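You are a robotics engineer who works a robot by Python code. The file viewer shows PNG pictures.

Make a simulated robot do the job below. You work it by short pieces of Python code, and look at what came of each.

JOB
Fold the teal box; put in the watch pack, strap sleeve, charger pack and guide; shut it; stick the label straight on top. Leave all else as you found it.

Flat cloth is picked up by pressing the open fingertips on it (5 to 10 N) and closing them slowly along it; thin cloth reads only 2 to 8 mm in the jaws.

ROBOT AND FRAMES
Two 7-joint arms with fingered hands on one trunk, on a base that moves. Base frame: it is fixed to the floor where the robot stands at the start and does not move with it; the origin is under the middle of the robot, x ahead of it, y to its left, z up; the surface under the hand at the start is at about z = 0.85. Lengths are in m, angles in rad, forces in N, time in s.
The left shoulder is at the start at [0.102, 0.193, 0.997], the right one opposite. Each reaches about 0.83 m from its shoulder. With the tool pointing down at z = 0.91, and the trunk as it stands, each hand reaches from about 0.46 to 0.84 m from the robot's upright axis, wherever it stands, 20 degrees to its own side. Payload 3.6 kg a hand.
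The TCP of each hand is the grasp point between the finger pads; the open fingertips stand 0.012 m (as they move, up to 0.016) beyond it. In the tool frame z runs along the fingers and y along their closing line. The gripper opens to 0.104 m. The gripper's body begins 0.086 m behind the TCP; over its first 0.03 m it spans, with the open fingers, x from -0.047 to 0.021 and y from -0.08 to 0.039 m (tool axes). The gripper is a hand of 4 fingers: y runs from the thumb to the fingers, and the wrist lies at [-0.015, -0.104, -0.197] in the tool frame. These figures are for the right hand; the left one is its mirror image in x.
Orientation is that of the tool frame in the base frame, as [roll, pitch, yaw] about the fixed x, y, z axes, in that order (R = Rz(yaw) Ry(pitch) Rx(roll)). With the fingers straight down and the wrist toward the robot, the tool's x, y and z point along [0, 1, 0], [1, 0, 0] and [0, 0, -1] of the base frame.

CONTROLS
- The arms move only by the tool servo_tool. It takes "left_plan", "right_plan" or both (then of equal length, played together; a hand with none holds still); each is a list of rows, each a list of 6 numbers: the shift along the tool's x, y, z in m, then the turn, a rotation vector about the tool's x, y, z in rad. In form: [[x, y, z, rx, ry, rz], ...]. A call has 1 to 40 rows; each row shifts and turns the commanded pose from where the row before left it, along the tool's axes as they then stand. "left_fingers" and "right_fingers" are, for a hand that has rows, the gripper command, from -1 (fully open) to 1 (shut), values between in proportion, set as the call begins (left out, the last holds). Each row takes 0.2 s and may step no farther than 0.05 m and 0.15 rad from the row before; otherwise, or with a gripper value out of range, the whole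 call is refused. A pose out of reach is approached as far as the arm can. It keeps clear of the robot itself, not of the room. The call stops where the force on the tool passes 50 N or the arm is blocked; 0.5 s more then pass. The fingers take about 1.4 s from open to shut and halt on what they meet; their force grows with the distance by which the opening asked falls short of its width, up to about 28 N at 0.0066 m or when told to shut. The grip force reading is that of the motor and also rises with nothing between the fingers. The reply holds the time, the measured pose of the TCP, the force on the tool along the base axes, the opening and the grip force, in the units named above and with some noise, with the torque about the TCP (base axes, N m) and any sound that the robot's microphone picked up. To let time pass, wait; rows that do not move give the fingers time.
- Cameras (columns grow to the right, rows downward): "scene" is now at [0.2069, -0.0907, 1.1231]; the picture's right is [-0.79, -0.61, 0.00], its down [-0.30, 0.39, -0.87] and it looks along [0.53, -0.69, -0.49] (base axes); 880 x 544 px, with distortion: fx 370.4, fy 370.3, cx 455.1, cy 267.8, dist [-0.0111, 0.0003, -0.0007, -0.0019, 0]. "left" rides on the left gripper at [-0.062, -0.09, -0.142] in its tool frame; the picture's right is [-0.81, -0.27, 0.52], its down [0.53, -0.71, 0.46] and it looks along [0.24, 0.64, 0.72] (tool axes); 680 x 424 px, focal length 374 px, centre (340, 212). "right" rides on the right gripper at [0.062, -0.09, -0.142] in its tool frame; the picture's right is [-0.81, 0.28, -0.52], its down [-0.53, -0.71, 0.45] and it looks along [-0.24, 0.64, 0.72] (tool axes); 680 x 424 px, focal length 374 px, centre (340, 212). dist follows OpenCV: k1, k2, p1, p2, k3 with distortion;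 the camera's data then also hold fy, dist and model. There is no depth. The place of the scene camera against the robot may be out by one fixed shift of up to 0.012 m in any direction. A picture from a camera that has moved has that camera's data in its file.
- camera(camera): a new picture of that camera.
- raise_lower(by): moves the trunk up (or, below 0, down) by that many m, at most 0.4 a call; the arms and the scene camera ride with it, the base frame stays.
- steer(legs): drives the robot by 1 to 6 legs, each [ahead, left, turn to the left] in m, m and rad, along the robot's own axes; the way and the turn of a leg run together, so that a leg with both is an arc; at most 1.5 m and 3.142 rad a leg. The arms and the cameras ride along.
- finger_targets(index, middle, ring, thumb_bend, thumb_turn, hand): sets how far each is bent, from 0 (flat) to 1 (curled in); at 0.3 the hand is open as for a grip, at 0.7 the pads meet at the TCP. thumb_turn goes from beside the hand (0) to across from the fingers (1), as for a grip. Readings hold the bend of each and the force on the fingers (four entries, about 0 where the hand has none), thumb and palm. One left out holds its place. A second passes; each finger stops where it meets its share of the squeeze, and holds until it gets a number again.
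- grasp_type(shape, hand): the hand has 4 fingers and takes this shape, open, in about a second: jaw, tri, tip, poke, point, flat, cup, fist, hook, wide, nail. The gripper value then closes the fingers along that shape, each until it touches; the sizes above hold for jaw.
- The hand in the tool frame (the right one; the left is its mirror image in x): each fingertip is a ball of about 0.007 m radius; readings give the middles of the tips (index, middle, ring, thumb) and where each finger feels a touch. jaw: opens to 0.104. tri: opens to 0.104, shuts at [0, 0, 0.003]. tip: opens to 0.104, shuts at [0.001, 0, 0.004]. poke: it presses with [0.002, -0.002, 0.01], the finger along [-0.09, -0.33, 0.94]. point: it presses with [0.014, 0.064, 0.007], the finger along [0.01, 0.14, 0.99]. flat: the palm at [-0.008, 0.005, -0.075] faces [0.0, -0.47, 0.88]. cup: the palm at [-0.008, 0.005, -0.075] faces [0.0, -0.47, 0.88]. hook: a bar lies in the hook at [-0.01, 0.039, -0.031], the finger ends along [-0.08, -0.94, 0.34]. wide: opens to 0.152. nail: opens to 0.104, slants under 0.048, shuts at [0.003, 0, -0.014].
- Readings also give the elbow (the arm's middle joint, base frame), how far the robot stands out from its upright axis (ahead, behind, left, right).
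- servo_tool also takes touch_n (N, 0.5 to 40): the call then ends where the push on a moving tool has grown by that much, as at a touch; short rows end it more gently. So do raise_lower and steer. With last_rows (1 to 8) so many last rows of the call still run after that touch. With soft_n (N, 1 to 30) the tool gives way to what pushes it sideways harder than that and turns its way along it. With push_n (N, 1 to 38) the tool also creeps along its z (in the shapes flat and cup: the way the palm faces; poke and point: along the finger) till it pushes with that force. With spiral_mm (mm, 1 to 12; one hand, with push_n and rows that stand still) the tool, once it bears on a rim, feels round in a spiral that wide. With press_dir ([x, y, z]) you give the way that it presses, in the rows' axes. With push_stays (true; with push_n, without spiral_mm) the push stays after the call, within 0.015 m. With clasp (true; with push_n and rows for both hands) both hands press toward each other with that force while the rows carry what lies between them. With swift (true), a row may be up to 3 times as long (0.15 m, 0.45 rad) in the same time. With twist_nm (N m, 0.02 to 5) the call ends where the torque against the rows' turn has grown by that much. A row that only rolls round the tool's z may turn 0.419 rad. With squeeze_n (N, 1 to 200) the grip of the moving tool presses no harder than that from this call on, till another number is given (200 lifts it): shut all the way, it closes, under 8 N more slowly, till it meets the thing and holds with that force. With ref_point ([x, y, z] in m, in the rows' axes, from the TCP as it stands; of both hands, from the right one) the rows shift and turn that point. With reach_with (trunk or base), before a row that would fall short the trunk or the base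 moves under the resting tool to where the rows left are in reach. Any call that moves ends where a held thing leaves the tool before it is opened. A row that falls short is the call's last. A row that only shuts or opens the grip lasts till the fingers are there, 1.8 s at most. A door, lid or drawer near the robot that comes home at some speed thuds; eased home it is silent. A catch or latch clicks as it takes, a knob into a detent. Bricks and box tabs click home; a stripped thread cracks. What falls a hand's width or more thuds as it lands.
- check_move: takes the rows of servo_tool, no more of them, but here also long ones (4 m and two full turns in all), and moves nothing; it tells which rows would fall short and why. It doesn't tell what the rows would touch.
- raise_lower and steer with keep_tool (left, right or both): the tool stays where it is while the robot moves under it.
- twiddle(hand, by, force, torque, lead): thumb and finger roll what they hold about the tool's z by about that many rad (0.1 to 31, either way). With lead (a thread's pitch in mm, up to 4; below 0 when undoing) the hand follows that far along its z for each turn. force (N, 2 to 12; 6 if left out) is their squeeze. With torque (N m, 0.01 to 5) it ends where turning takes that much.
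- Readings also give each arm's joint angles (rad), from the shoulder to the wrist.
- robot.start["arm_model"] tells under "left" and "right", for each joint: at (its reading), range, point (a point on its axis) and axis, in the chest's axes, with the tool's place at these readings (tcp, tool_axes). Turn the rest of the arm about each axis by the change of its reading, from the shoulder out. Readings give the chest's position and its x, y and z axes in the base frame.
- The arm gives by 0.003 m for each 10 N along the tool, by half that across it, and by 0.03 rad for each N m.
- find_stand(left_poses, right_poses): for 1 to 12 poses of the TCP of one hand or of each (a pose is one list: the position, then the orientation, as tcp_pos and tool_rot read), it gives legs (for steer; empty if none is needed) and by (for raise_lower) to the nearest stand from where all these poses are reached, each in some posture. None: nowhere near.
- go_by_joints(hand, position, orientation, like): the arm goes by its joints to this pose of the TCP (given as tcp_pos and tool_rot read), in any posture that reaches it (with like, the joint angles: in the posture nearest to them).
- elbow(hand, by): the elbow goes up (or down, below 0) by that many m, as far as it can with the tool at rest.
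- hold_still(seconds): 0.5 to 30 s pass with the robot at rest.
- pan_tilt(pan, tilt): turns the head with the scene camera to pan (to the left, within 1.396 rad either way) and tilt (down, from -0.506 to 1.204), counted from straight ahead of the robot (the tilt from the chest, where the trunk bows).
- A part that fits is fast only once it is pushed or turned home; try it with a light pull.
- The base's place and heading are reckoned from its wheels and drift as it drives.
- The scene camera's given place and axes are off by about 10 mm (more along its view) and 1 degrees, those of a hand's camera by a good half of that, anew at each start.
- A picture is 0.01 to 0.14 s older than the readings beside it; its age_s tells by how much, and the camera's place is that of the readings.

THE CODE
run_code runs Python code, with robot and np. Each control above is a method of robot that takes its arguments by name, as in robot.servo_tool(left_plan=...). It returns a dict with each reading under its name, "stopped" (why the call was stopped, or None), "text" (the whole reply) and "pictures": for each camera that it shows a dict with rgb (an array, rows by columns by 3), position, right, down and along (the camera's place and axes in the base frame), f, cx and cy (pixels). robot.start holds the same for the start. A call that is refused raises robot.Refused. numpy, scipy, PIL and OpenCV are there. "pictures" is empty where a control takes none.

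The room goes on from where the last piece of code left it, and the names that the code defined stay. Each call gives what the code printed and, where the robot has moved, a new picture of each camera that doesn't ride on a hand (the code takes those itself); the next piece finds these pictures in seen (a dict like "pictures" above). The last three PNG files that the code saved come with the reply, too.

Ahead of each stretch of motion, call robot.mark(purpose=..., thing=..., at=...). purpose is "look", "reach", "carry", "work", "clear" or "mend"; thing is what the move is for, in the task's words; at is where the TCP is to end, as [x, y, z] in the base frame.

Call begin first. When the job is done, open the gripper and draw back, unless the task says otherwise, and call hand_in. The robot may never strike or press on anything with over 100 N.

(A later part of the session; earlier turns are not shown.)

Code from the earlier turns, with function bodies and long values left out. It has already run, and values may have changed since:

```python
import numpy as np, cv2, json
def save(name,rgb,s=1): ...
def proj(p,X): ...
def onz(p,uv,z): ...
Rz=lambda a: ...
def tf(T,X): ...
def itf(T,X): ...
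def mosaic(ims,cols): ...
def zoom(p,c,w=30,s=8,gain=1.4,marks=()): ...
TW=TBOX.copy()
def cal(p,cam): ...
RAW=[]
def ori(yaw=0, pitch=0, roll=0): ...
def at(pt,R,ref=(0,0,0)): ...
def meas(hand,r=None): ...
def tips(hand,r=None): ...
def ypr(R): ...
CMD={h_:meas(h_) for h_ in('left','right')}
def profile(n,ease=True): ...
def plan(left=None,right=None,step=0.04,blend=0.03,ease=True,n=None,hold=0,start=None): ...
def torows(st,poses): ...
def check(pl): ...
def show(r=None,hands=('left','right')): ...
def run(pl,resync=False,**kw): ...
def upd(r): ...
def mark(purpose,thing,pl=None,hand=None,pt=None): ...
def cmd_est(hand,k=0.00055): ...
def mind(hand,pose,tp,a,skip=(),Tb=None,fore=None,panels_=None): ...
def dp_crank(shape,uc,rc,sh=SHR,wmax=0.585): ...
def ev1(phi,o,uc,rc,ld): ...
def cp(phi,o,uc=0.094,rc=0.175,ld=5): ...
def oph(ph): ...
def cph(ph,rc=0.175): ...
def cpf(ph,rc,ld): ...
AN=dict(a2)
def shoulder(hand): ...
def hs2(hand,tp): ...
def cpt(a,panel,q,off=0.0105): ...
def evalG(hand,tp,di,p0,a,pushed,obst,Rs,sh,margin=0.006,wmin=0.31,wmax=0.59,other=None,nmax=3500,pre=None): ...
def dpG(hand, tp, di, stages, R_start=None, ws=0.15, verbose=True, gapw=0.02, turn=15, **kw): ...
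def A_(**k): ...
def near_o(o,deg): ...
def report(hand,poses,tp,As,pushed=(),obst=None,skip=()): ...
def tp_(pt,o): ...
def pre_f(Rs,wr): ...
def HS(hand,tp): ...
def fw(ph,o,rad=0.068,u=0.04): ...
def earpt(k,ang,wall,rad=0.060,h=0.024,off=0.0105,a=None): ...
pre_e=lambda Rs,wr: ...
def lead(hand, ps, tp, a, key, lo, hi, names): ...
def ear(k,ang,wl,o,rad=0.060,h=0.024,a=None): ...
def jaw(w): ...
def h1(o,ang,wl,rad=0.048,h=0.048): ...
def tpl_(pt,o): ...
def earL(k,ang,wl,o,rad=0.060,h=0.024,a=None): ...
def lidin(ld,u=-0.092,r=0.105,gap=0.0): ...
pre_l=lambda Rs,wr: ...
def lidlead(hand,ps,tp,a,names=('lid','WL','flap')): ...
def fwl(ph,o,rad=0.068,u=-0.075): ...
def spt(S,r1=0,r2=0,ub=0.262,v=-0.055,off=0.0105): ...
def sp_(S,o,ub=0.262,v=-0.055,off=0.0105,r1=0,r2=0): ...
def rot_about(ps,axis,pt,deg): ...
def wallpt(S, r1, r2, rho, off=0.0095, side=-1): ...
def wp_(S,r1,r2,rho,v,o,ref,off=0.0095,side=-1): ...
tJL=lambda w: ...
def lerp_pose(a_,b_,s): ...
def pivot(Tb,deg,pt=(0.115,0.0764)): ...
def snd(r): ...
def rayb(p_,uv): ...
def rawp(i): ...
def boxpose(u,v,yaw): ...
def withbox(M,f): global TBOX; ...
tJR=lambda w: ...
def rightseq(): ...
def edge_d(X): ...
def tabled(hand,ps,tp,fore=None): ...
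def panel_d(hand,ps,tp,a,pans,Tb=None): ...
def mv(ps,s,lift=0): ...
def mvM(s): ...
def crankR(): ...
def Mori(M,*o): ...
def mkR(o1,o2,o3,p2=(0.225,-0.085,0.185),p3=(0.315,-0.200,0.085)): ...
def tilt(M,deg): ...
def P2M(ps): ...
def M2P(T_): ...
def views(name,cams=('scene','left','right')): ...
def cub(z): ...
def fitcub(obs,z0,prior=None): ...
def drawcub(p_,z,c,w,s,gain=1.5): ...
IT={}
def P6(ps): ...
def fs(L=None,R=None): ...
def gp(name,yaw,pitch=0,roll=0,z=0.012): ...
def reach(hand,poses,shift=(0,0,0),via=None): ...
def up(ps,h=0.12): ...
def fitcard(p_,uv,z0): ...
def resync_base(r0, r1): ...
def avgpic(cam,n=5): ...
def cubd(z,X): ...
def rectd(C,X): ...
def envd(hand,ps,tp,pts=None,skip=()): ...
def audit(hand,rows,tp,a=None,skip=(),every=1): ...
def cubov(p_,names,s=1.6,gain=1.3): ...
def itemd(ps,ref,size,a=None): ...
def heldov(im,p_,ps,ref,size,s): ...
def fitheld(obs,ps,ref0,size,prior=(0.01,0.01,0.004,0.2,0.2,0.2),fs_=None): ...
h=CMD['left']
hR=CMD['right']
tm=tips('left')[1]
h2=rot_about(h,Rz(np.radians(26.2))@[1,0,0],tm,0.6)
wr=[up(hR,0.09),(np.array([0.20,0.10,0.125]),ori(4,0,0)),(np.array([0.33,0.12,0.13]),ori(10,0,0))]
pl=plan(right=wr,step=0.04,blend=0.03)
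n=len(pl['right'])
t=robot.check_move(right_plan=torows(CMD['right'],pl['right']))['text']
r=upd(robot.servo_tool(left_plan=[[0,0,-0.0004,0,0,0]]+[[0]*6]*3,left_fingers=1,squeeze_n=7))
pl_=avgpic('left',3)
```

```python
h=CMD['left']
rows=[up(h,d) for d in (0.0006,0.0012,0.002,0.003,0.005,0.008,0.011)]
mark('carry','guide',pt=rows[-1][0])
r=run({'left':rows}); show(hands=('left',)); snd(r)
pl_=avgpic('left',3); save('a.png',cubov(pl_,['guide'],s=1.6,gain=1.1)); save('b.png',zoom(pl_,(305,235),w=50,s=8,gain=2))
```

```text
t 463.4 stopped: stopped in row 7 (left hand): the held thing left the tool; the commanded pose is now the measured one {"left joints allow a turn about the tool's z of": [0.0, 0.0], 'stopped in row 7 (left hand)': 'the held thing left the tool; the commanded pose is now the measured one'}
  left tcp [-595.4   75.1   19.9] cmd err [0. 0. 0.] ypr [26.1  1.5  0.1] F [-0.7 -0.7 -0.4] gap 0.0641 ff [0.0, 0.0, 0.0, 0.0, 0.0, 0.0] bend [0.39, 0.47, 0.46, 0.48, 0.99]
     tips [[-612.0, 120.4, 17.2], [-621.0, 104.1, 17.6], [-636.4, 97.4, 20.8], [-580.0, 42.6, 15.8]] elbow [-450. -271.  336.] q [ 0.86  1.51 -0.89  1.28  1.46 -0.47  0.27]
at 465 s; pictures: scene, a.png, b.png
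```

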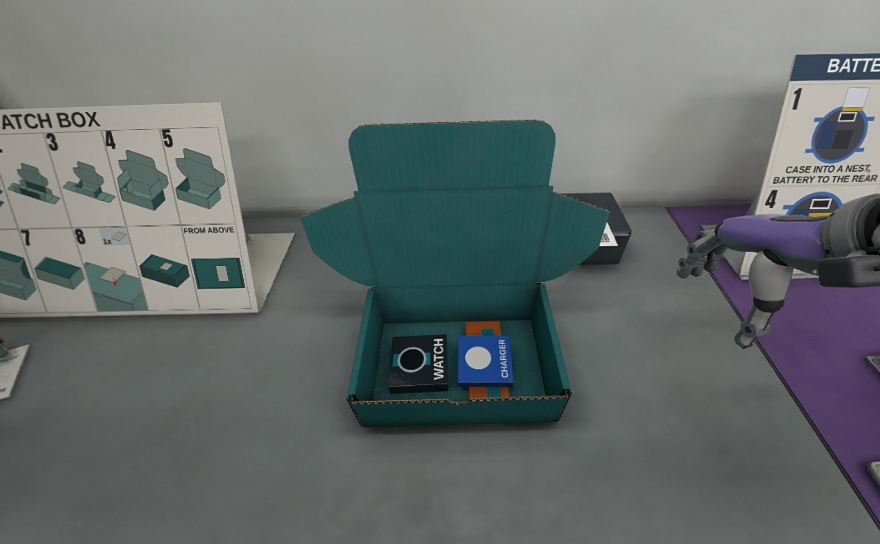

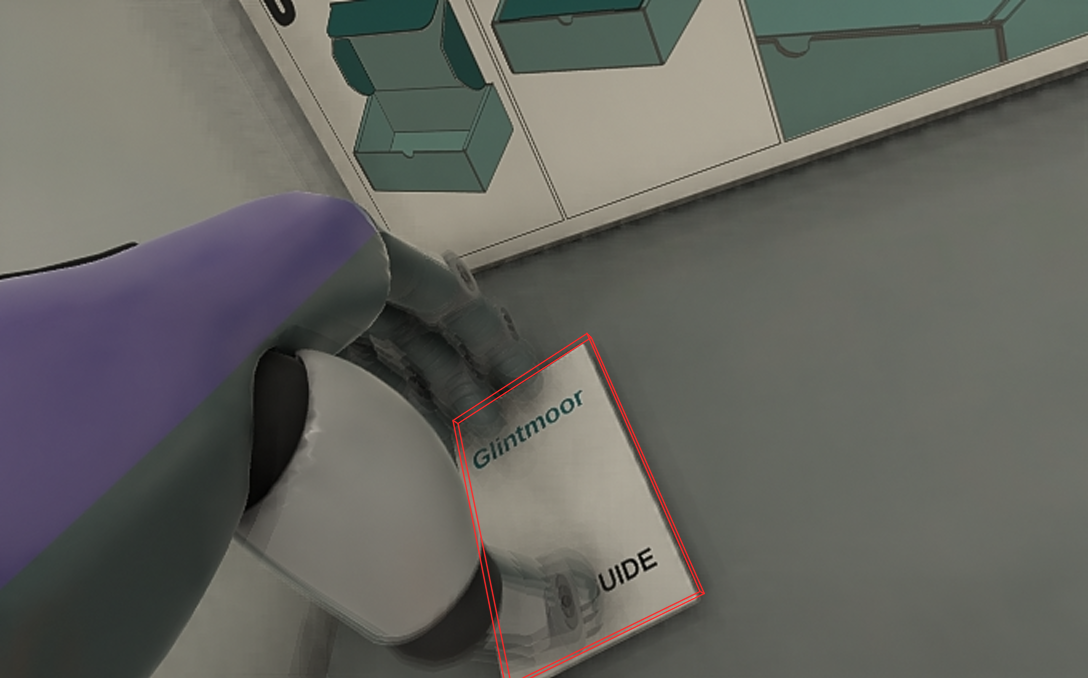

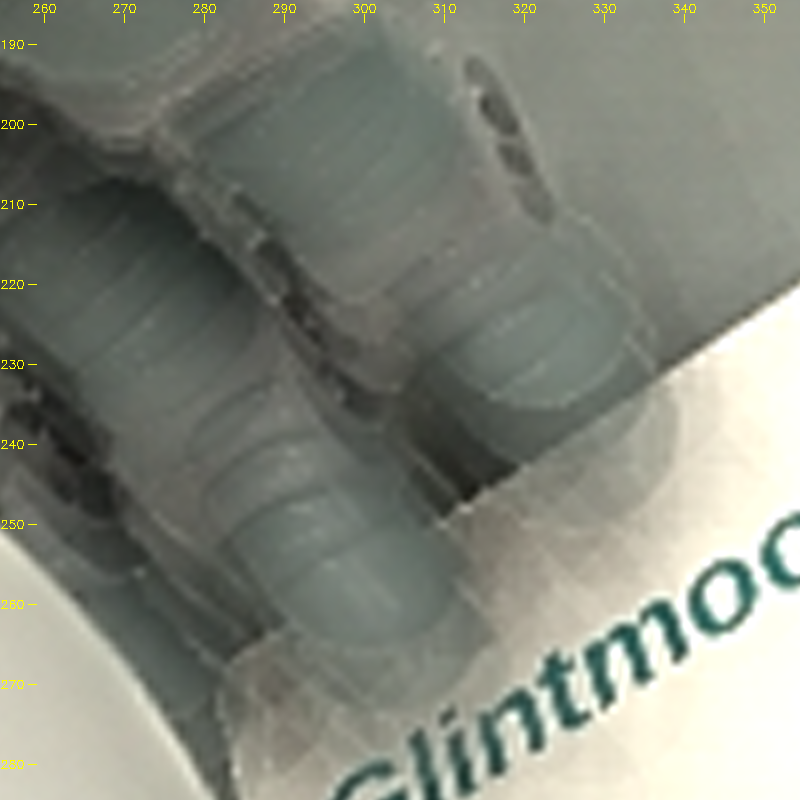

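```python
pl_=avgpic('left',3); save('a.png',cubov(pl_,['guide'],s=1.6,gain=1.1))
E=np.array([[u,-0.1604+0.0455*u,0] for u in np.linspace(-0.66,-0.30,10)])
cand=[]
for i,(cam,p_,r_) in enumerate(RAW):
    q=cal(p_,cam); X=tf(TW,E[3:6]); d=X-q['position']
    if (d@np.array(q['along'])).min()<0.1: continue
    uv=proj(q,X); H,W=np.asarray(q['rgb']).shape[:2]
    if (uv>5).all() and (uv[:,0]<W-5).all() and (uv[:,1]<H-5).all(): cand.append((i,cam,round(float(np.linalg.norm(d[1])),2),uv[1].round().tolist()))
print(cand)
```

```text
[(2, 'right', 0.7, [109.0, 130.0]), (4, 'right', 0.7, [110.0, 131.0]), (39, 'right', 0.64, [15.0, 68.0]), (42, 'right', 0.64, [53.0, 65.0]), (67, 'right', 0.85, [145.0, 209.0]), (70, 'right', 0.85, [145.0, 209.0]), (73, 'right', 0.82, [137.0, 243.0]), (83, 'right', 0.84, [208.0, 95.0]), (86, 'right', 0.8, [326.0, 11.0]), (89, 'right', 0.83, [36.0, 102.0]), (104, 'right', 0.8, [329.0, 40.0]), (110, 'right', 0.8, [175.0, 58.0]), (122, 'right', 0.78, [432.0, 41.0]), (125, 'right', 0.78, [432.0, 40.0]), (128, 'right', 0.78, [431.0, 39.0]), (131, 'right', 0.78, [432.0, 39.0]), (134, 'right', 0.78, [433.0, 39.0]), (137, 'right', 0.78, [434.0, 39.0]), (140, 'right', 0.78, [434.0, 39.0]), (143, 'right', 0.78, [434.0, 39.0]), (146, 'right', 0.78, [434.0, 39.0]), (149, 'right', 0.78, [434.0, 39.0]), (152, 'right', 0.78, [434.0, 43.0]), (155, 'right', 0.78, [434.0, 42.0]), (160, 'right', 0.79, [434.0, 42.0]), (163, 'right', 0.79, [434.0, 42.0]), (166, 'right', 0.78, [434.0, 42.0]), (167, 'right', 0.79, [433.0, 40.0]), (168, 'right', 0.79, [434.0, 39.0]), (170, 'right', 0.79, [433.0, 39.0]), (172, 'right', 0.79, [433.0, 39.0]), (173, 'right', 0.79, [433.0, 39.0]), (174, 'right', 0.79, [433.0, 39.0]), (175, 'right', 0.79, [433.0, 39.0]), (176, 'right', 0.79,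 [433.0, 39.0]), (177, 'right', 0.79, [433.0, 39.0]), (191, 'right', 0.79, [433.0, 40.0]), (195, 'right', 0.83, [359.0, 100.0]), (198, 'right', 0.82, [355.0, 113.0]), (200, 'right', 0.81, [353.0, 93.0]), (214, 'right', 0.88, [125.0, 127.0]), (216, 'right', 0.83, [185.0, 172.0])]
at 466 s; pictures: a.png
```

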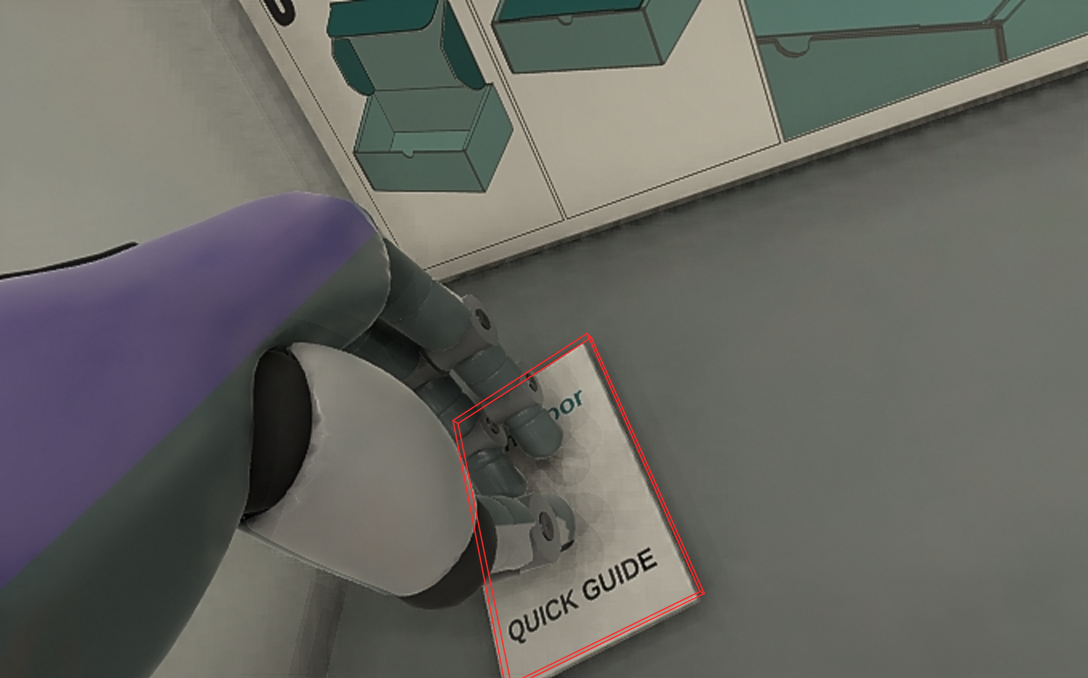

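```python
def edgeov(q,s=1.5,gain=1.4):
    im=cv2.resize(np.clip(np.asarray(q['rgb'])*gain,0,255).astype(np.uint8),None,fx=s,fy=s,interpolation=cv2.INTER_CUBIC)
    for u in np.arange(-0.68,-0.1,0.02):
        X=tf(TW,[[u,-0.1604+0.0455*u,0]])
        if (X[0]-q['position'])@np.array(q['along'])<0.05: continue
        uv=(proj(q,X)[0]+.5)*s-.5; cv2.circle(im,tuple(np.round(uv*4).astype(int)),6,(255,0,0),-1,cv2.LINE_AA,2)
    return im
ims=[edgeov(cal(RAW[i][1],RAW[i][0]),s=1.3)[:400,:600] for i in (2,73,216,198)]
save('a.png',mosaic(ims,2))
save('b.png',mosaic([zoom(pl_,c,w=20,s=10,gain=1.2) for c in [(365,214),(436,375),(284,268)]],3))
```

```text
at 466 s; pictures: a.png, b.png
```

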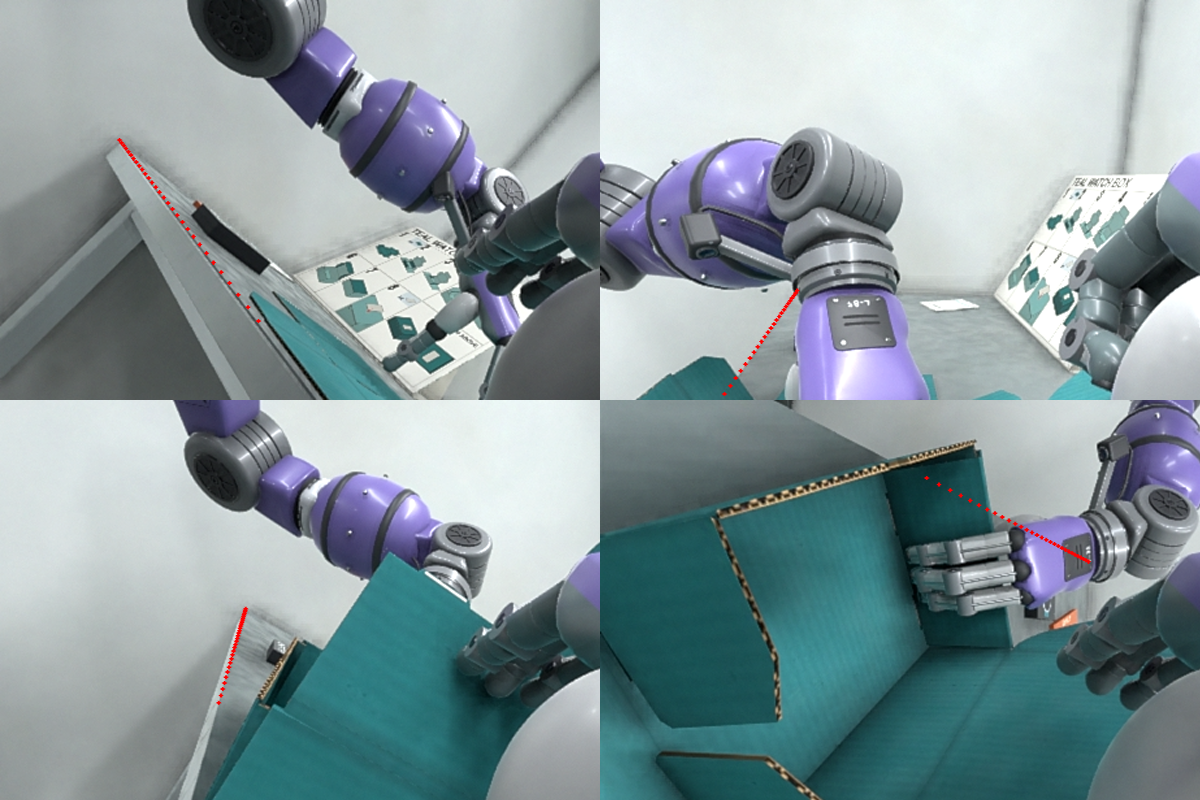

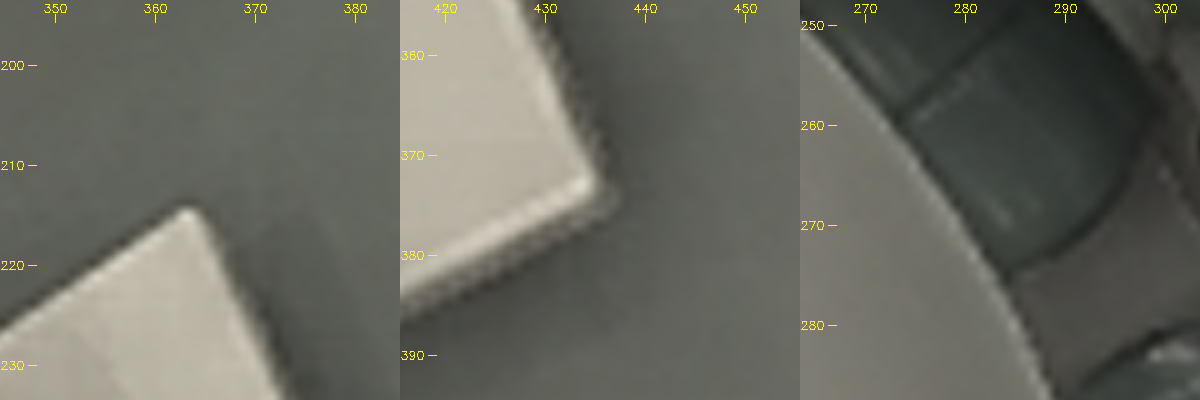

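```python
z0=IT['guide']
zG=fitcub([(pl_,(1,1,1),(363.8,213.6)),(pl_,(1,-1,1),(435.8,373.3)),(pl_,(1,-1,0),(438,375.5))],z0,prior=[(3,0.060,0.0002),(4,0.0905,0.001),(5,0.003,0.0003)])
IT['guide']=zG
yE=np.arctan(0.0455)
def slide_path(zG,over,n):
    y0=zG[2]; P0=zG[:2]+0.040*np.array([np.sin(y0),-np.cos(y0)])
    def P(Rr,y): return P0+Rr*np.array([np.cos(y)-np.cos(y0),np.sin(y)-np.sin(y0)])
    from scipy.optimize import brentq
    Rr=brentq(lambda Rr: edge_d(np.array([np.r_[P(Rr,yE),0]]))[0]-(over-0.005),0.2,3) if edge_d(np.array([[0,-1.,0]]))[0]>0 else None
    out=[]
    for s in profile(n,True):
        y=y0+(yE-y0)*s; c=P(Rr,y)-0.040*np.array([np.sin(y),-np.cos(y)]); out.append((c,y))
    return out,Rr
def pusher(c,y,gap=0,dz=0):
    R=ori(np.degrees(y),-5,0); t=tJL(0.072); ref=(t[0]+t[1])/2
    return at(np.r_[c+(0.0453+0.006+gap)*np.array([-np.sin(y),np.cos(y)]),0.0075+dz],R,ref)
sp,Rr=slide_path(zG,0.018,19); print(Rr,[(np.round(c*1000).tolist(),round(np.degrees(y),1)) for c,y in sp[::3]])
p0=pusher(zG[:2],zG[2],0.005,0.0); print(p0[0]*1000,(tJL(0.072)@p0[1].T+p0[0])*1000)
CMD['left']=meas('left')
rows=[pusher(c,y) for c,y in sp]
pin=at(np.r_[sp[-1][0]+[0,-0.038],0.007],ori(92.6,0,0),(0,0,0))
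check({'left':[up(p0,0.006),p0]+rows+[up(rows[-1],0.025),up(pin,0.03),pin]})
print([envd('left',x,tJL(0.072),skip=('guide',)) for x in [p0]+rows[::4]+[pin]])
```

```text
centre [-598.1   73.6] yaw 27.2 size [60.  90.2  3. ] rms 0.29
0.5716034812345325 [([-596.0, 70.0], np.float64(26.7)), ([-577.0, 36.0], np.float64(22.8)), ([-559.0, -4.0], np.float64(18.5)), ([-544.0, -44.0], np.float64(14.2)), ([-532.0, -86.0], np.float64(9.8)), ([-523.0, -128.0], np.float64(5.5)), ([-519.0, -157.0], np.float64(2.6))]
[-602.1553   86.9967   15.2325] [[-616.2095  127.5391    7.5   ]
 [-631.3354  119.7798    7.5   ]
 [-646.1854  113.6734   11.3976]
 [-582.0294   47.7637   16.0787]]
left 24 every row is in reach | left fingertips at the last pose, as now bent (base frame): [[0.942, -0.068, 0.852], [0.929, -0.055, 0.852], [0.926, -0.039, 0.855], [0.918, -0.069, 0.853]]
[(29.0, 'ring:wallL'), (34.0, 'ring:wallL'), (61.0, 'ring:wallL'), (84.0, 'palm:wallL'), (95.0, 'wrist:wallL'), (95.0, 'wrist:wallL'), (94.0, 'ring:wallL')]
at 466 s; pictures: scene
```

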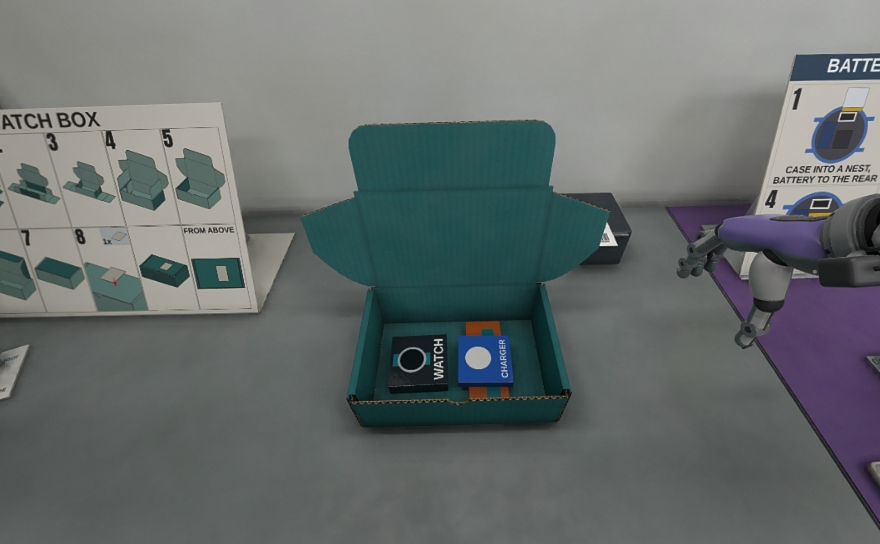

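```python
mark('mend','guide',pt=p0[0])
pl=plan(left=[up(p0,0.0065)],n=5); pl['left']+=[up(p0,0.0025)]
r=run(pl,left_fingers=1-2*0.072/0.104,squeeze_n=10); show(hands=('left',))
CMD['left']=meas('left'); h=CMD['left']
r=run({'left':[(np.r_[p0[0][:2],h[0][2]-0.0009*k],p0[1]) for k in range(1,9)]},touch_n=2); show(hands=('left',))
pl_=avgpic('left',2); save('a.png',cubov(pl_,['guide'],s=1.6,gain=1.3))
```

```text
t 467.4 stopped: None {"left joints allow a turn about the tool's z of": [0.524, -1.745]}
  left tcp [-602.8   87.7   17.7] cmd err [-0.6  0.7 -0. ] ypr [27.2 -4.8 -0.2] F [ 0.1 -0.3  0.5] gap 0.0736 ff [0.0, 0.0, 0.0, 0.1, 0.0, 0.0] bend [0.42, 0.42, 0.43, 0.42, 0.99]
     tips [[-617.0, 127.9, 10.3], [-632.7, 120.4, 10.7], [-646.2, 113.4, 13.8], [-582.3, 48.2, 18.7]] elbow [-442. -240.  302.] q [ 0.99  1.37 -0.82  1.09  1.48 -0.73  0.11]
t 468.7 stopped: stopped in row 4 (left hand): the force on the tool changed by as much as was asked; the commanded pose now lies on the row's line, as far along as the tool got {'left_touch': [None, [0.0073, 0.043, 0.0118], None, None], "left joints allow a turn about the tool's z of": [0.524, -1.745], 'stopped in row 4 (left hand)': "the force on the tool changed by as much as was asked; the commanded pose now lies on the row's line, as far along as the tool got"}
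  left tcp [-602.3   85.3   15.5] cmd err [0. 0. 0.] ypr [27.1 -5.4  0.1] F [0.6 0.4 0.5] gap 0.0735 ff [0.0, 0.6, 0.0, 0.0, 0.0, 0.0] bend [0.42, 0.43, 0.43, 0.42, 0.99]
     tips [[-616.5, 125.5, 7.7], [-632.2, 117.9, 8.2], [-645.7, 111.0, 11.3], [-581.8, 45.8, 16.9]] elbow [-441. -239.  304.] q [ 0.99  1.37 -0.82  1.08  1.47 -0.73  0.1 ]
at 469 s; pictures: scene, a.png
```

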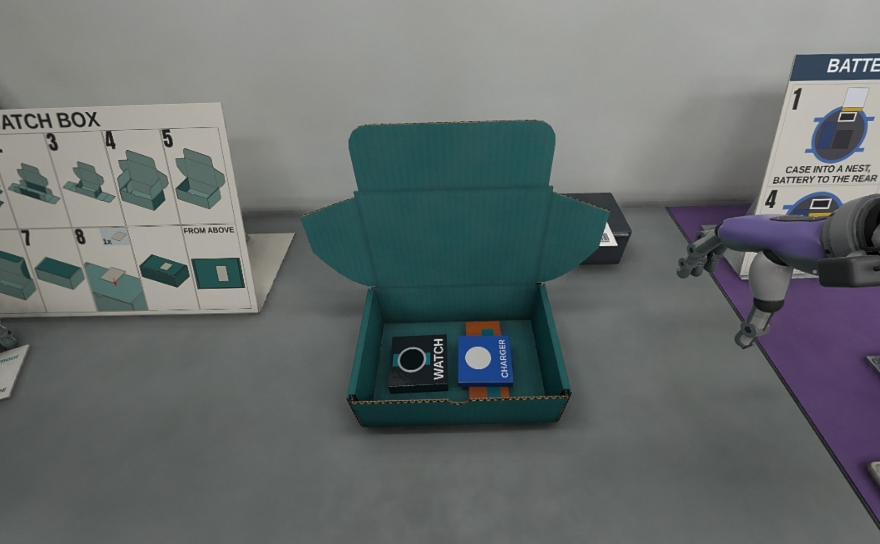

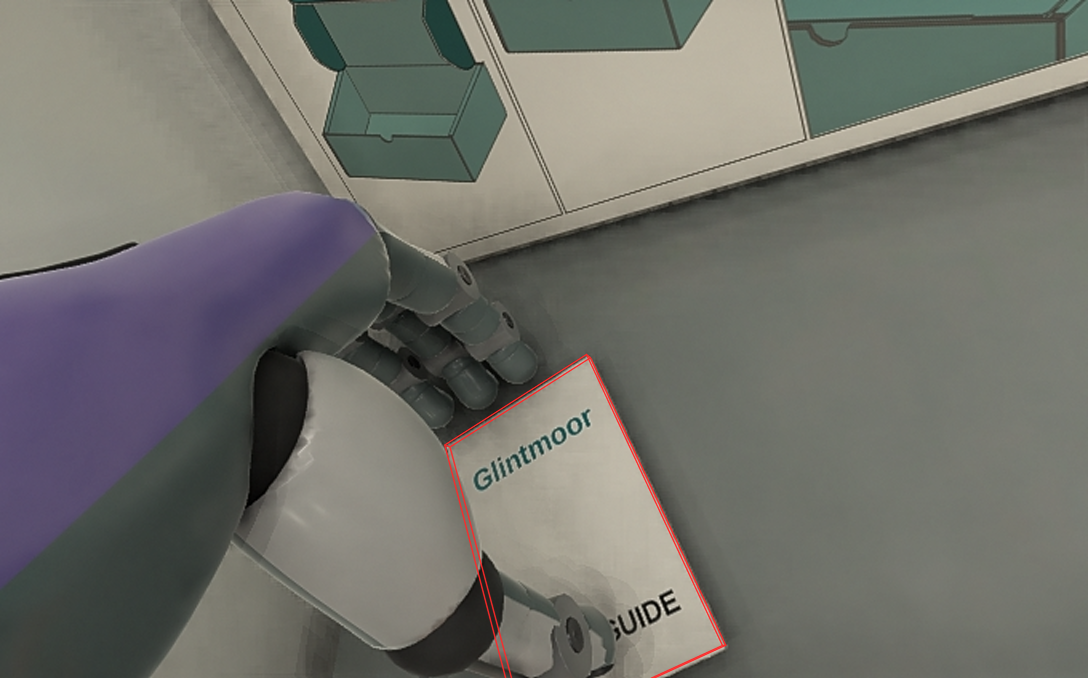

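```python
CMD['left']=(meas('left')[0],p0[1]); dz=CMD['left'][0][2]-p0[0][2]
rows=[pusher(zG[:2],zG[2],0.001,dz)]+[pusher(c,y,0,dz) for c,y in sp]
mark('work','guide',pt=rows[-1][0])
r=run({'left':rows},resync=True,push_n=3); show(hands=('left',)); snd(r)
IT['guide']=np.r_[sp[-1][0],sp[-1][1],zG[3:]]
pl_=avgpic('left',3); im=cubov(pl_,['guide'],s=1.6,gain=1.3); q=dict(pl_); save('a.png',im); save('b.png',edgeov(pl_,s=1.6))
```

```text
t 473.2 stopped: None {'left_touch': [[-0.0092, 0.0442, 0.0114], [0.0076, 0.0443, 0.0116], None, None], "left joints allow a turn about the tool's z of": [2.793, -0.175]}
  left tcp [-517.2 -145.7   15. ] cmd err [0. 0. 0.] ypr [ 2.6 -4.6  0.2] F [0.5 1.9 4. ] gap 0.0739 ff [0.3, 3.8, 0.1, 0.0, 0.0, 0.0] bend [0.42, 0.41, 0.43, 0.41, 0.99]
     tips [[-513.5, -103.1, 7.7], [-530.3, -103.0, 7.6], [-546.1, -104.2, 11.5], [-515.0, -190.1, 15.8]] elbow [-423. -413.  417.] q [ 1.48  2.07 -1.86  1.8   2.31 -0.32 -0.91]
at 473 s; pictures: scene, a.png, b.png
```

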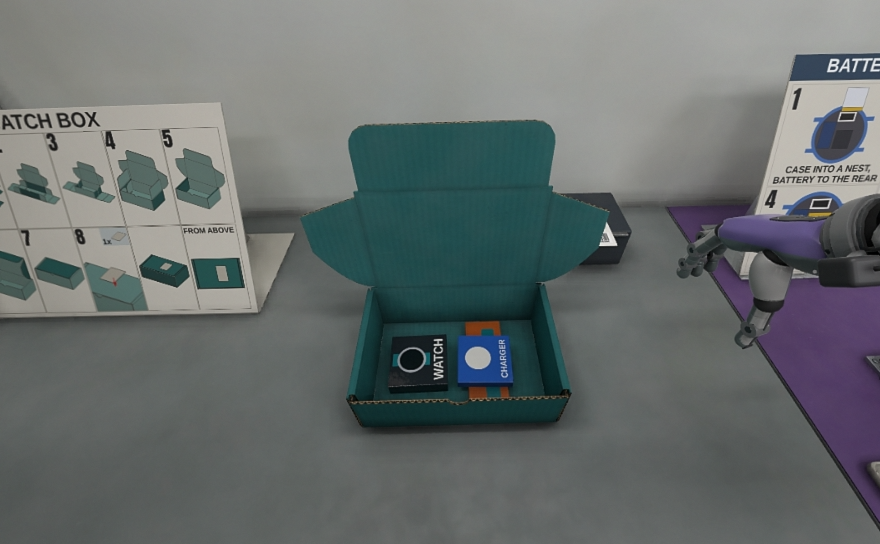

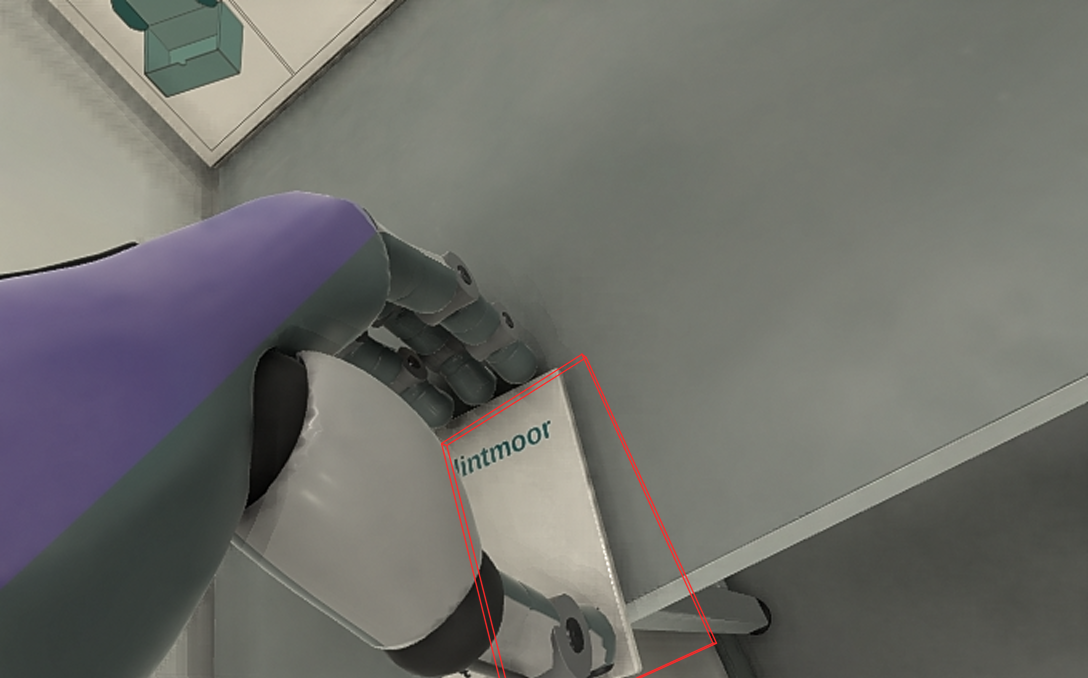

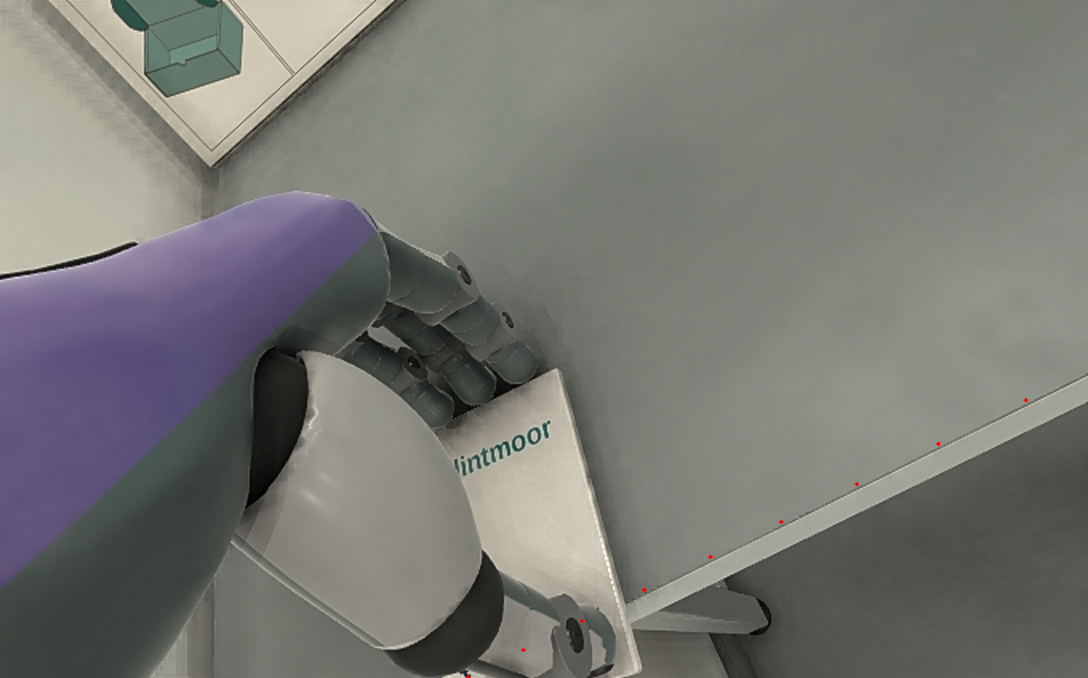

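```python
save('b.png',mosaic([zoom(pl_,c,w=20,s=10,gain=1.2) for c in [(349,231),(396,410),(395,378),(660,245)]],4))
```

```text
at 473 s; pictures: b.png
```

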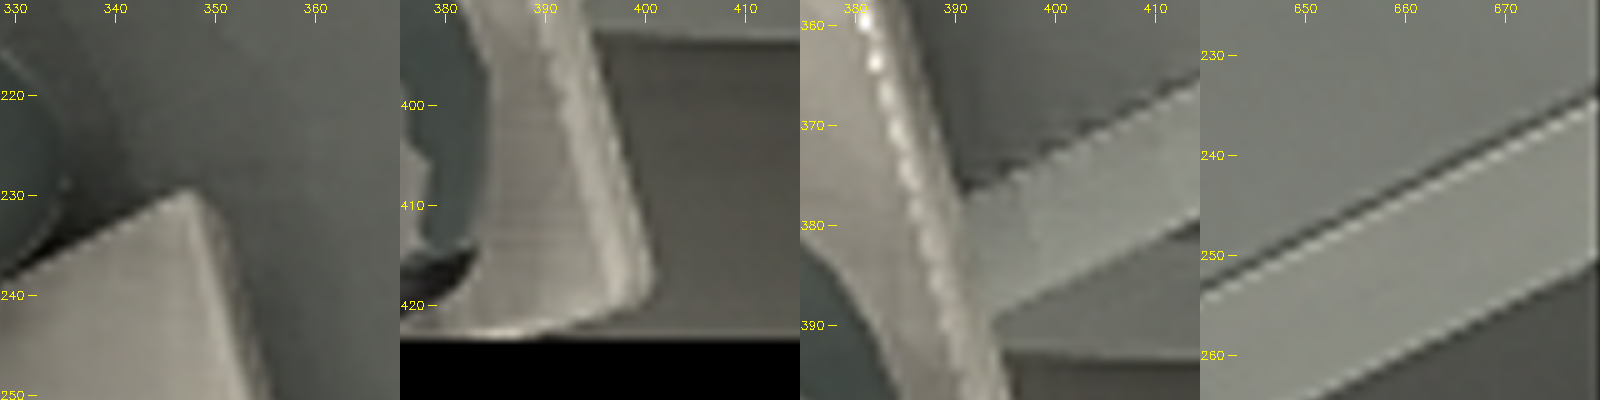

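```python
zG=fitcub([(pl_,(1,1,1),(347.5,229.0)),(pl_,(1,1,0),(350.3,231.6)),(pl_,(1,-1,1),(397.6,420.3)),(pl_,(1,-1,0),(401.5,419.0))],IT['guide'],prior=[(3,0.060,0.0002),(4,0.090,0.0005),(5,0.003,0.0003)])
IT['guide']=zG
Ee=itf(TW,onz(pl_,np.array([[391,376.5],[410,367],[645,250.7],[675,235.8]]),0.85)); print((Ee*1000).round(1),edge_d(Ee)*1000)
C=cub(zG); print({k:((C[k][:2]*1000).round(1).tolist(),round(float(edge_d(C[k][None])[0]*1000),1)) for k in C if k[2]==0}, edge_d(np.array([np.r_[zG[:2],0]]))*1000)
save('a.png',cubov(pl_,['guide'],s=1.6,gain=1.3))
```

```text
centre [-534.4 -153.2] yaw -4.4 size [60.  90.3  3.1] rms 0.43
[[-506.  -184.4    0. ]
 [-496.5 -183.9    0. ]
 [-399.2 -179.5    0. ]
 [-388.9 -179.     0. ]] [0.9548 0.9234 0.9563 0.9443]
{(-1, -1, 0): ([-567.7, -196.0], 9.8), (-1, 1, 0): ([-560.9, -105.9], -80.0), (1, -1, 0): ([-507.9, -200.5], 17.0), (1, 1, 0): ([-501.1, -110.5], -72.7)} [-31.4742]
at 473 s; pictures: a.png
```

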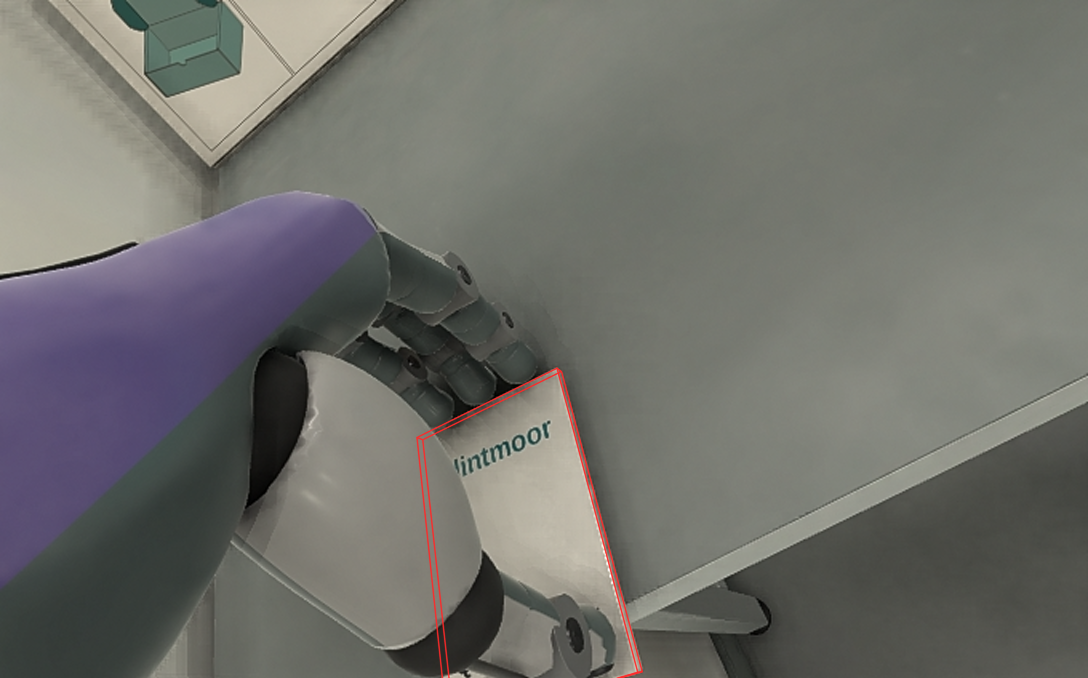

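```python
h=CMD['left']=meas('left'); d=np.array([-0.0068,-0.0218,0])
rows=[(h[0]+d*s,h[1]) for s in (0.2,0.45,0.7,0.9,1)]
mark('work','guide',pt=rows[-1][0])
r=run({'left':rows},resync=True,push_n=3); show(hands=('left',)); snd(r)
IT['guide']=zG+np.r_[-0.004,-0.022,0.06,0,0,0]
pl_=avgpic('left',3); save('a.png',cubov(pl_,['guide'],s=1.6,gain=1.3))
save('b.png',mosaic([zoom(pl_,c,w=25,s=10,gain=1.2) for c in [(349,231),(396,340),(410,400)]],3))
```

```text
t 474.7 stopped: None {'left_touch': [None, [0.007, 0.041, 0.012], None, None], "left joints allow a turn about the tool's z of": [2.618, -0.873]}
  left tcp [-524.  -168.3   16. ] cmd err [0. 0. 0.] ypr [ 2.5 -5.1  0.1] F [0.6 0.8 2.3] gap 0.0725 ff [0.1, 2.3, 0.0, 0.1, 0.0, 0.0] bend [0.43, 0.43, 0.43, 0.41, 0.99]
     tips [[-520.2, -125.8, 8.4], [-537.1, -127.7, 8.0], [-552.8, -126.8, 12.1], [-521.9, -212.7, 17.1]] elbow [-409. -433.  415.] q [ 1.55  2.12 -1.92  1.78  2.33 -0.37 -0.98]
at 475 s; pictures: scene, a.png, b.png
```

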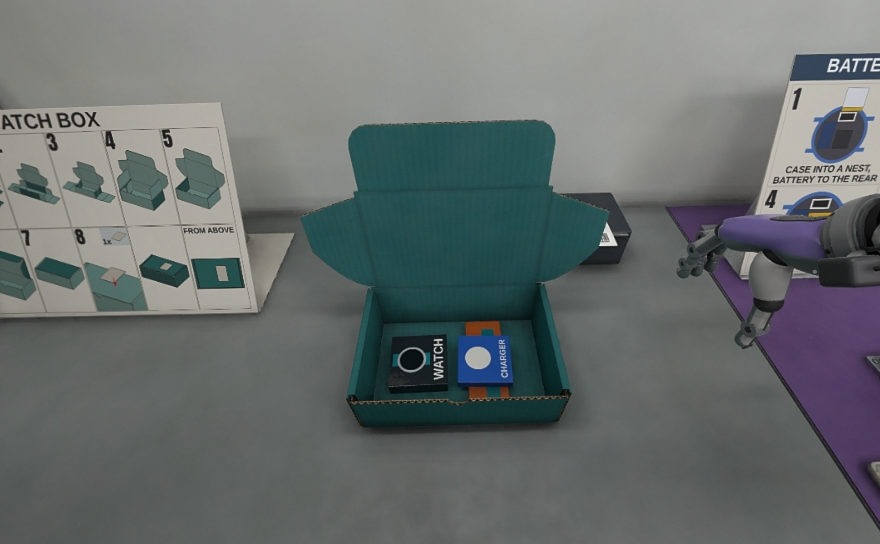

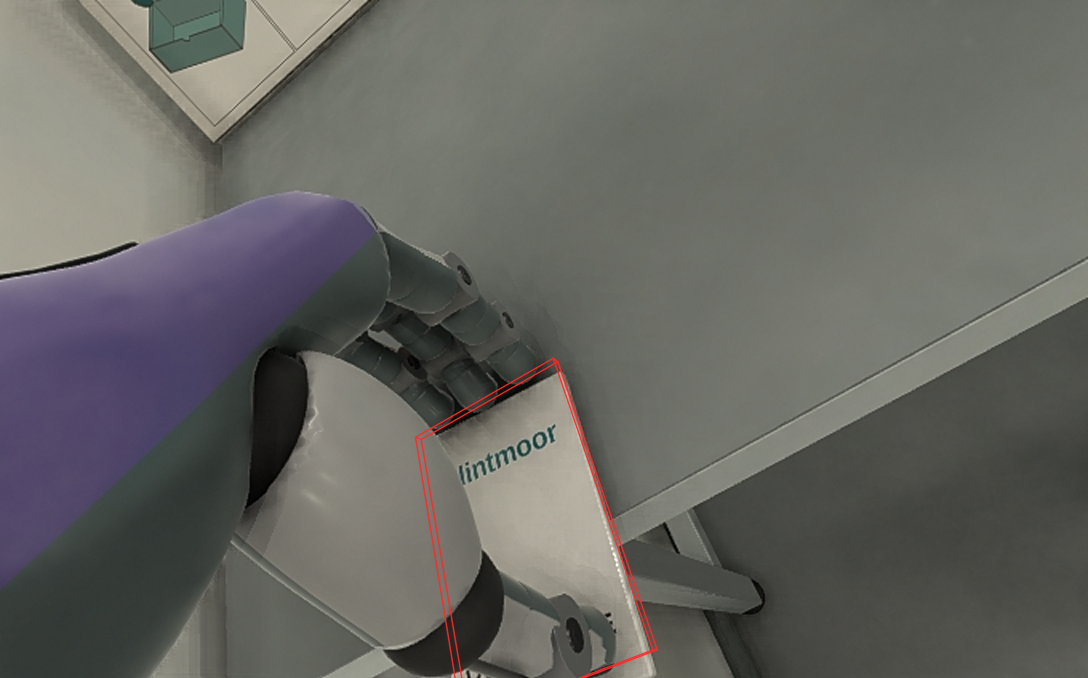

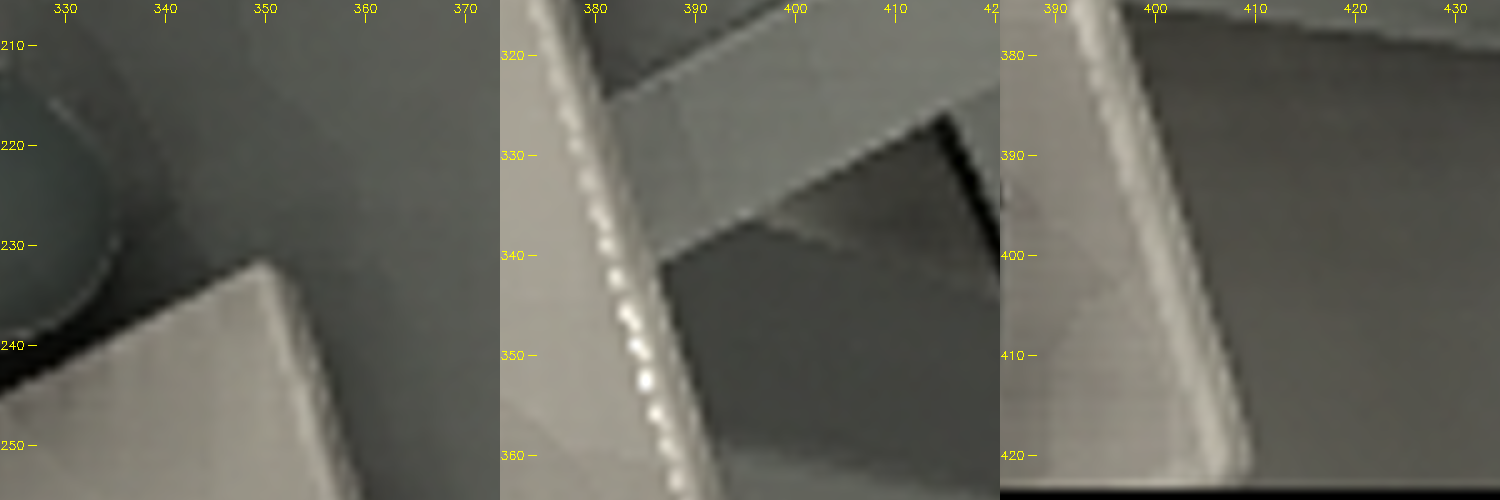

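```python
zG=fitcub([(pl_,(1,1,1),(350.0,231.1)),(pl_,(1,1,0),(352.7,233.8)),(pl_,(1,-1,1),(407,423)),(pl_,(1,-1,0),(410.3,421.7))],IT['guide'],prior=[(3,0.060,0.0002),(4,0.090,0.0005),(5,0.003,0.0003)])
IT['guide']=zG
Ee=itf(TW,onz(pl_,np.array([[381,324.7],[398,316]]),0.85)); e0=edge_d(Ee).mean(); print(edge_d(Ee)*1000)
C=cub(zG); print({k:((C[k][:2]*1000).round(1).tolist(),round(float(edge_d(C[k][None])[0]-e0)*1000,1)) for k in C if k[2]==0}, (edge_d(np.array([np.r_[zG[:2],0]]))-e0)*1000)
yG=np.degrees(zG[2]); ax=np.array([np.sin(zG[2]),-np.cos(zG[2]),0])
RG=ori(90+yG,0.3,0)
gG=(np.r_[zG[:2],0.0052]+ax*0.0245,RG)
T_=tJL(0.06)@RG.T+gG[0]; print((T_*1000).round(1),((edge_d(T_)-e0)*1000).round(1),((T_-np.r_[zG[:2],0])@ax*1000).round(1))
h=CMD['left']=cmd_est('left')
wp=[(h[0]+[0,0.003,0.018],h[1]),((h[0]+gG[0])/2*[1,1,0]+[0,0,0.04],ori(40,-2,0)),up(gG,0.028)]
pl=plan(left=wp,step=0.04,blend=0.01); print(len(pl['left']))
check({'left':pl['left']+[gG]})
print([round(float((tJL(0.074)@x[1].T+x[0])[:,2].min()*1000-7.5)) for x in pl['left']])
```

```text
centre [-539.1 -179.7] yaw -3.1 size [60. 90.  3.] rms 0.28
[2.8092 3.0414]
{(-1, -1, 0): ([-571.5, -223.0], 33.7), (-1, 1, 0): ([-566.7, -133.2], -56.0), (1, -1, 0): ([-511.6, -226.2], 39.6), (1, 1, 0): ([-506.8, -136.4], -50.0)} [-8.1672]
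[[-577.1 -196.2    1.4]
 [-578.  -213.2    1.4]
 [-579.8 -229.1    5.4]
 [-502.5 -206.2    2. ]] [ 6.6 23.5 39.4 20. ] [18.5 35.5 51.5 24.5]
15
left 16 every row is in reach | left fingertips at the last pose, as now bent (base frame): [[0.99, -0.049, 0.852], [0.986, -0.033, 0.852], [0.984, -0.017, 0.855], [0.903, -0.06, 0.853]]
[11, 18, 20, 22, 24, 25, 27, 26, 25, 25, 24, 23, 23, 22, 22]
at 475 s; pictures: scene
```

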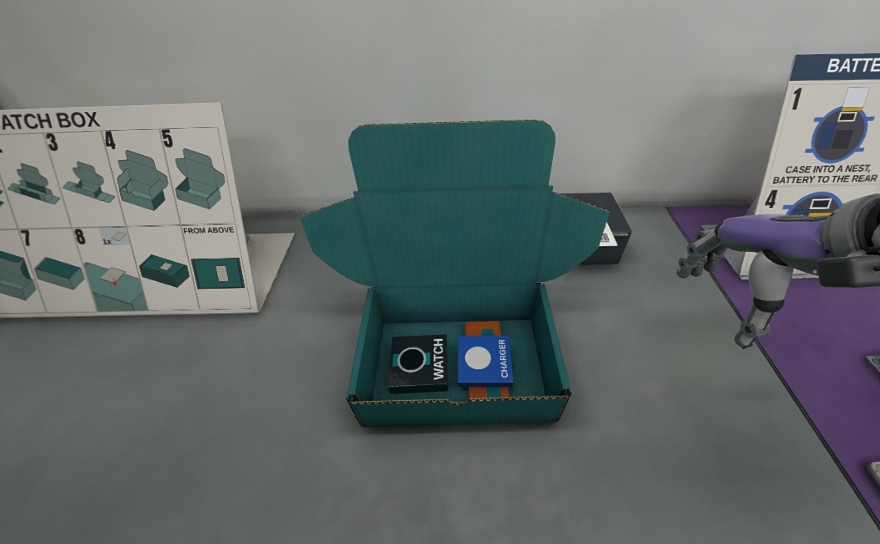

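```python
gG=(np.r_[zG[:2],0.0046]+ax*0.027,RG)
wp=[(h[0]+[0,0.003,0.018],h[1]),((h[0]+gG[0])/2*[1,1,0]+[0,0,0.04],ori(40,-2,0)),up(gG,0.022)]
pl=plan(left=wp,n=13,blend=0.01)
print(max(np.linalg.norm(x[3:]) for x in torows(CMD['left'],pl['left'])))
mark('reach','guide',pt=gG[0])
r=run(pl,left_fingers=1-2*0.082/0.104); show(hands=('left',)); snd(r)
pl_=avgpic('left',3); im=cubov(pl_,['guide'],s=1.6,gain=1.3); save('a.png',im); save('b.png',edgeov(pl_,s=1.6))
```

```text
0.13836720560161647
t 477.8 stopped: None {"left joints allow a turn about the tool's z of": [5.236, 0.0]}
  left tcp [-540.4 -207.2   25.7] cmd err [ 0.2 -0.5 -0.9] ypr [87.2  0.5  0.2] F [0.2 0.1 0.8] gap 0.0838 ff [0.0, 0.1, 0.0, 0.0, 0.0, 0.0] bend [0.38, 0.38, 0.38, 0.38, 0.98]
     tips [[-588.2, -199.1, 22.4], [-588.7, -216.8, 23.1], [-590.2, -231.0, 26.1], [-491.4, -209.3, 22.3]] elbow [-366.  -99.  474.] q [-0.58  2.45 -0.96  2.16  2.88  0.7   0.84]
at 478 s; pictures: scene, a.png, b.png
```

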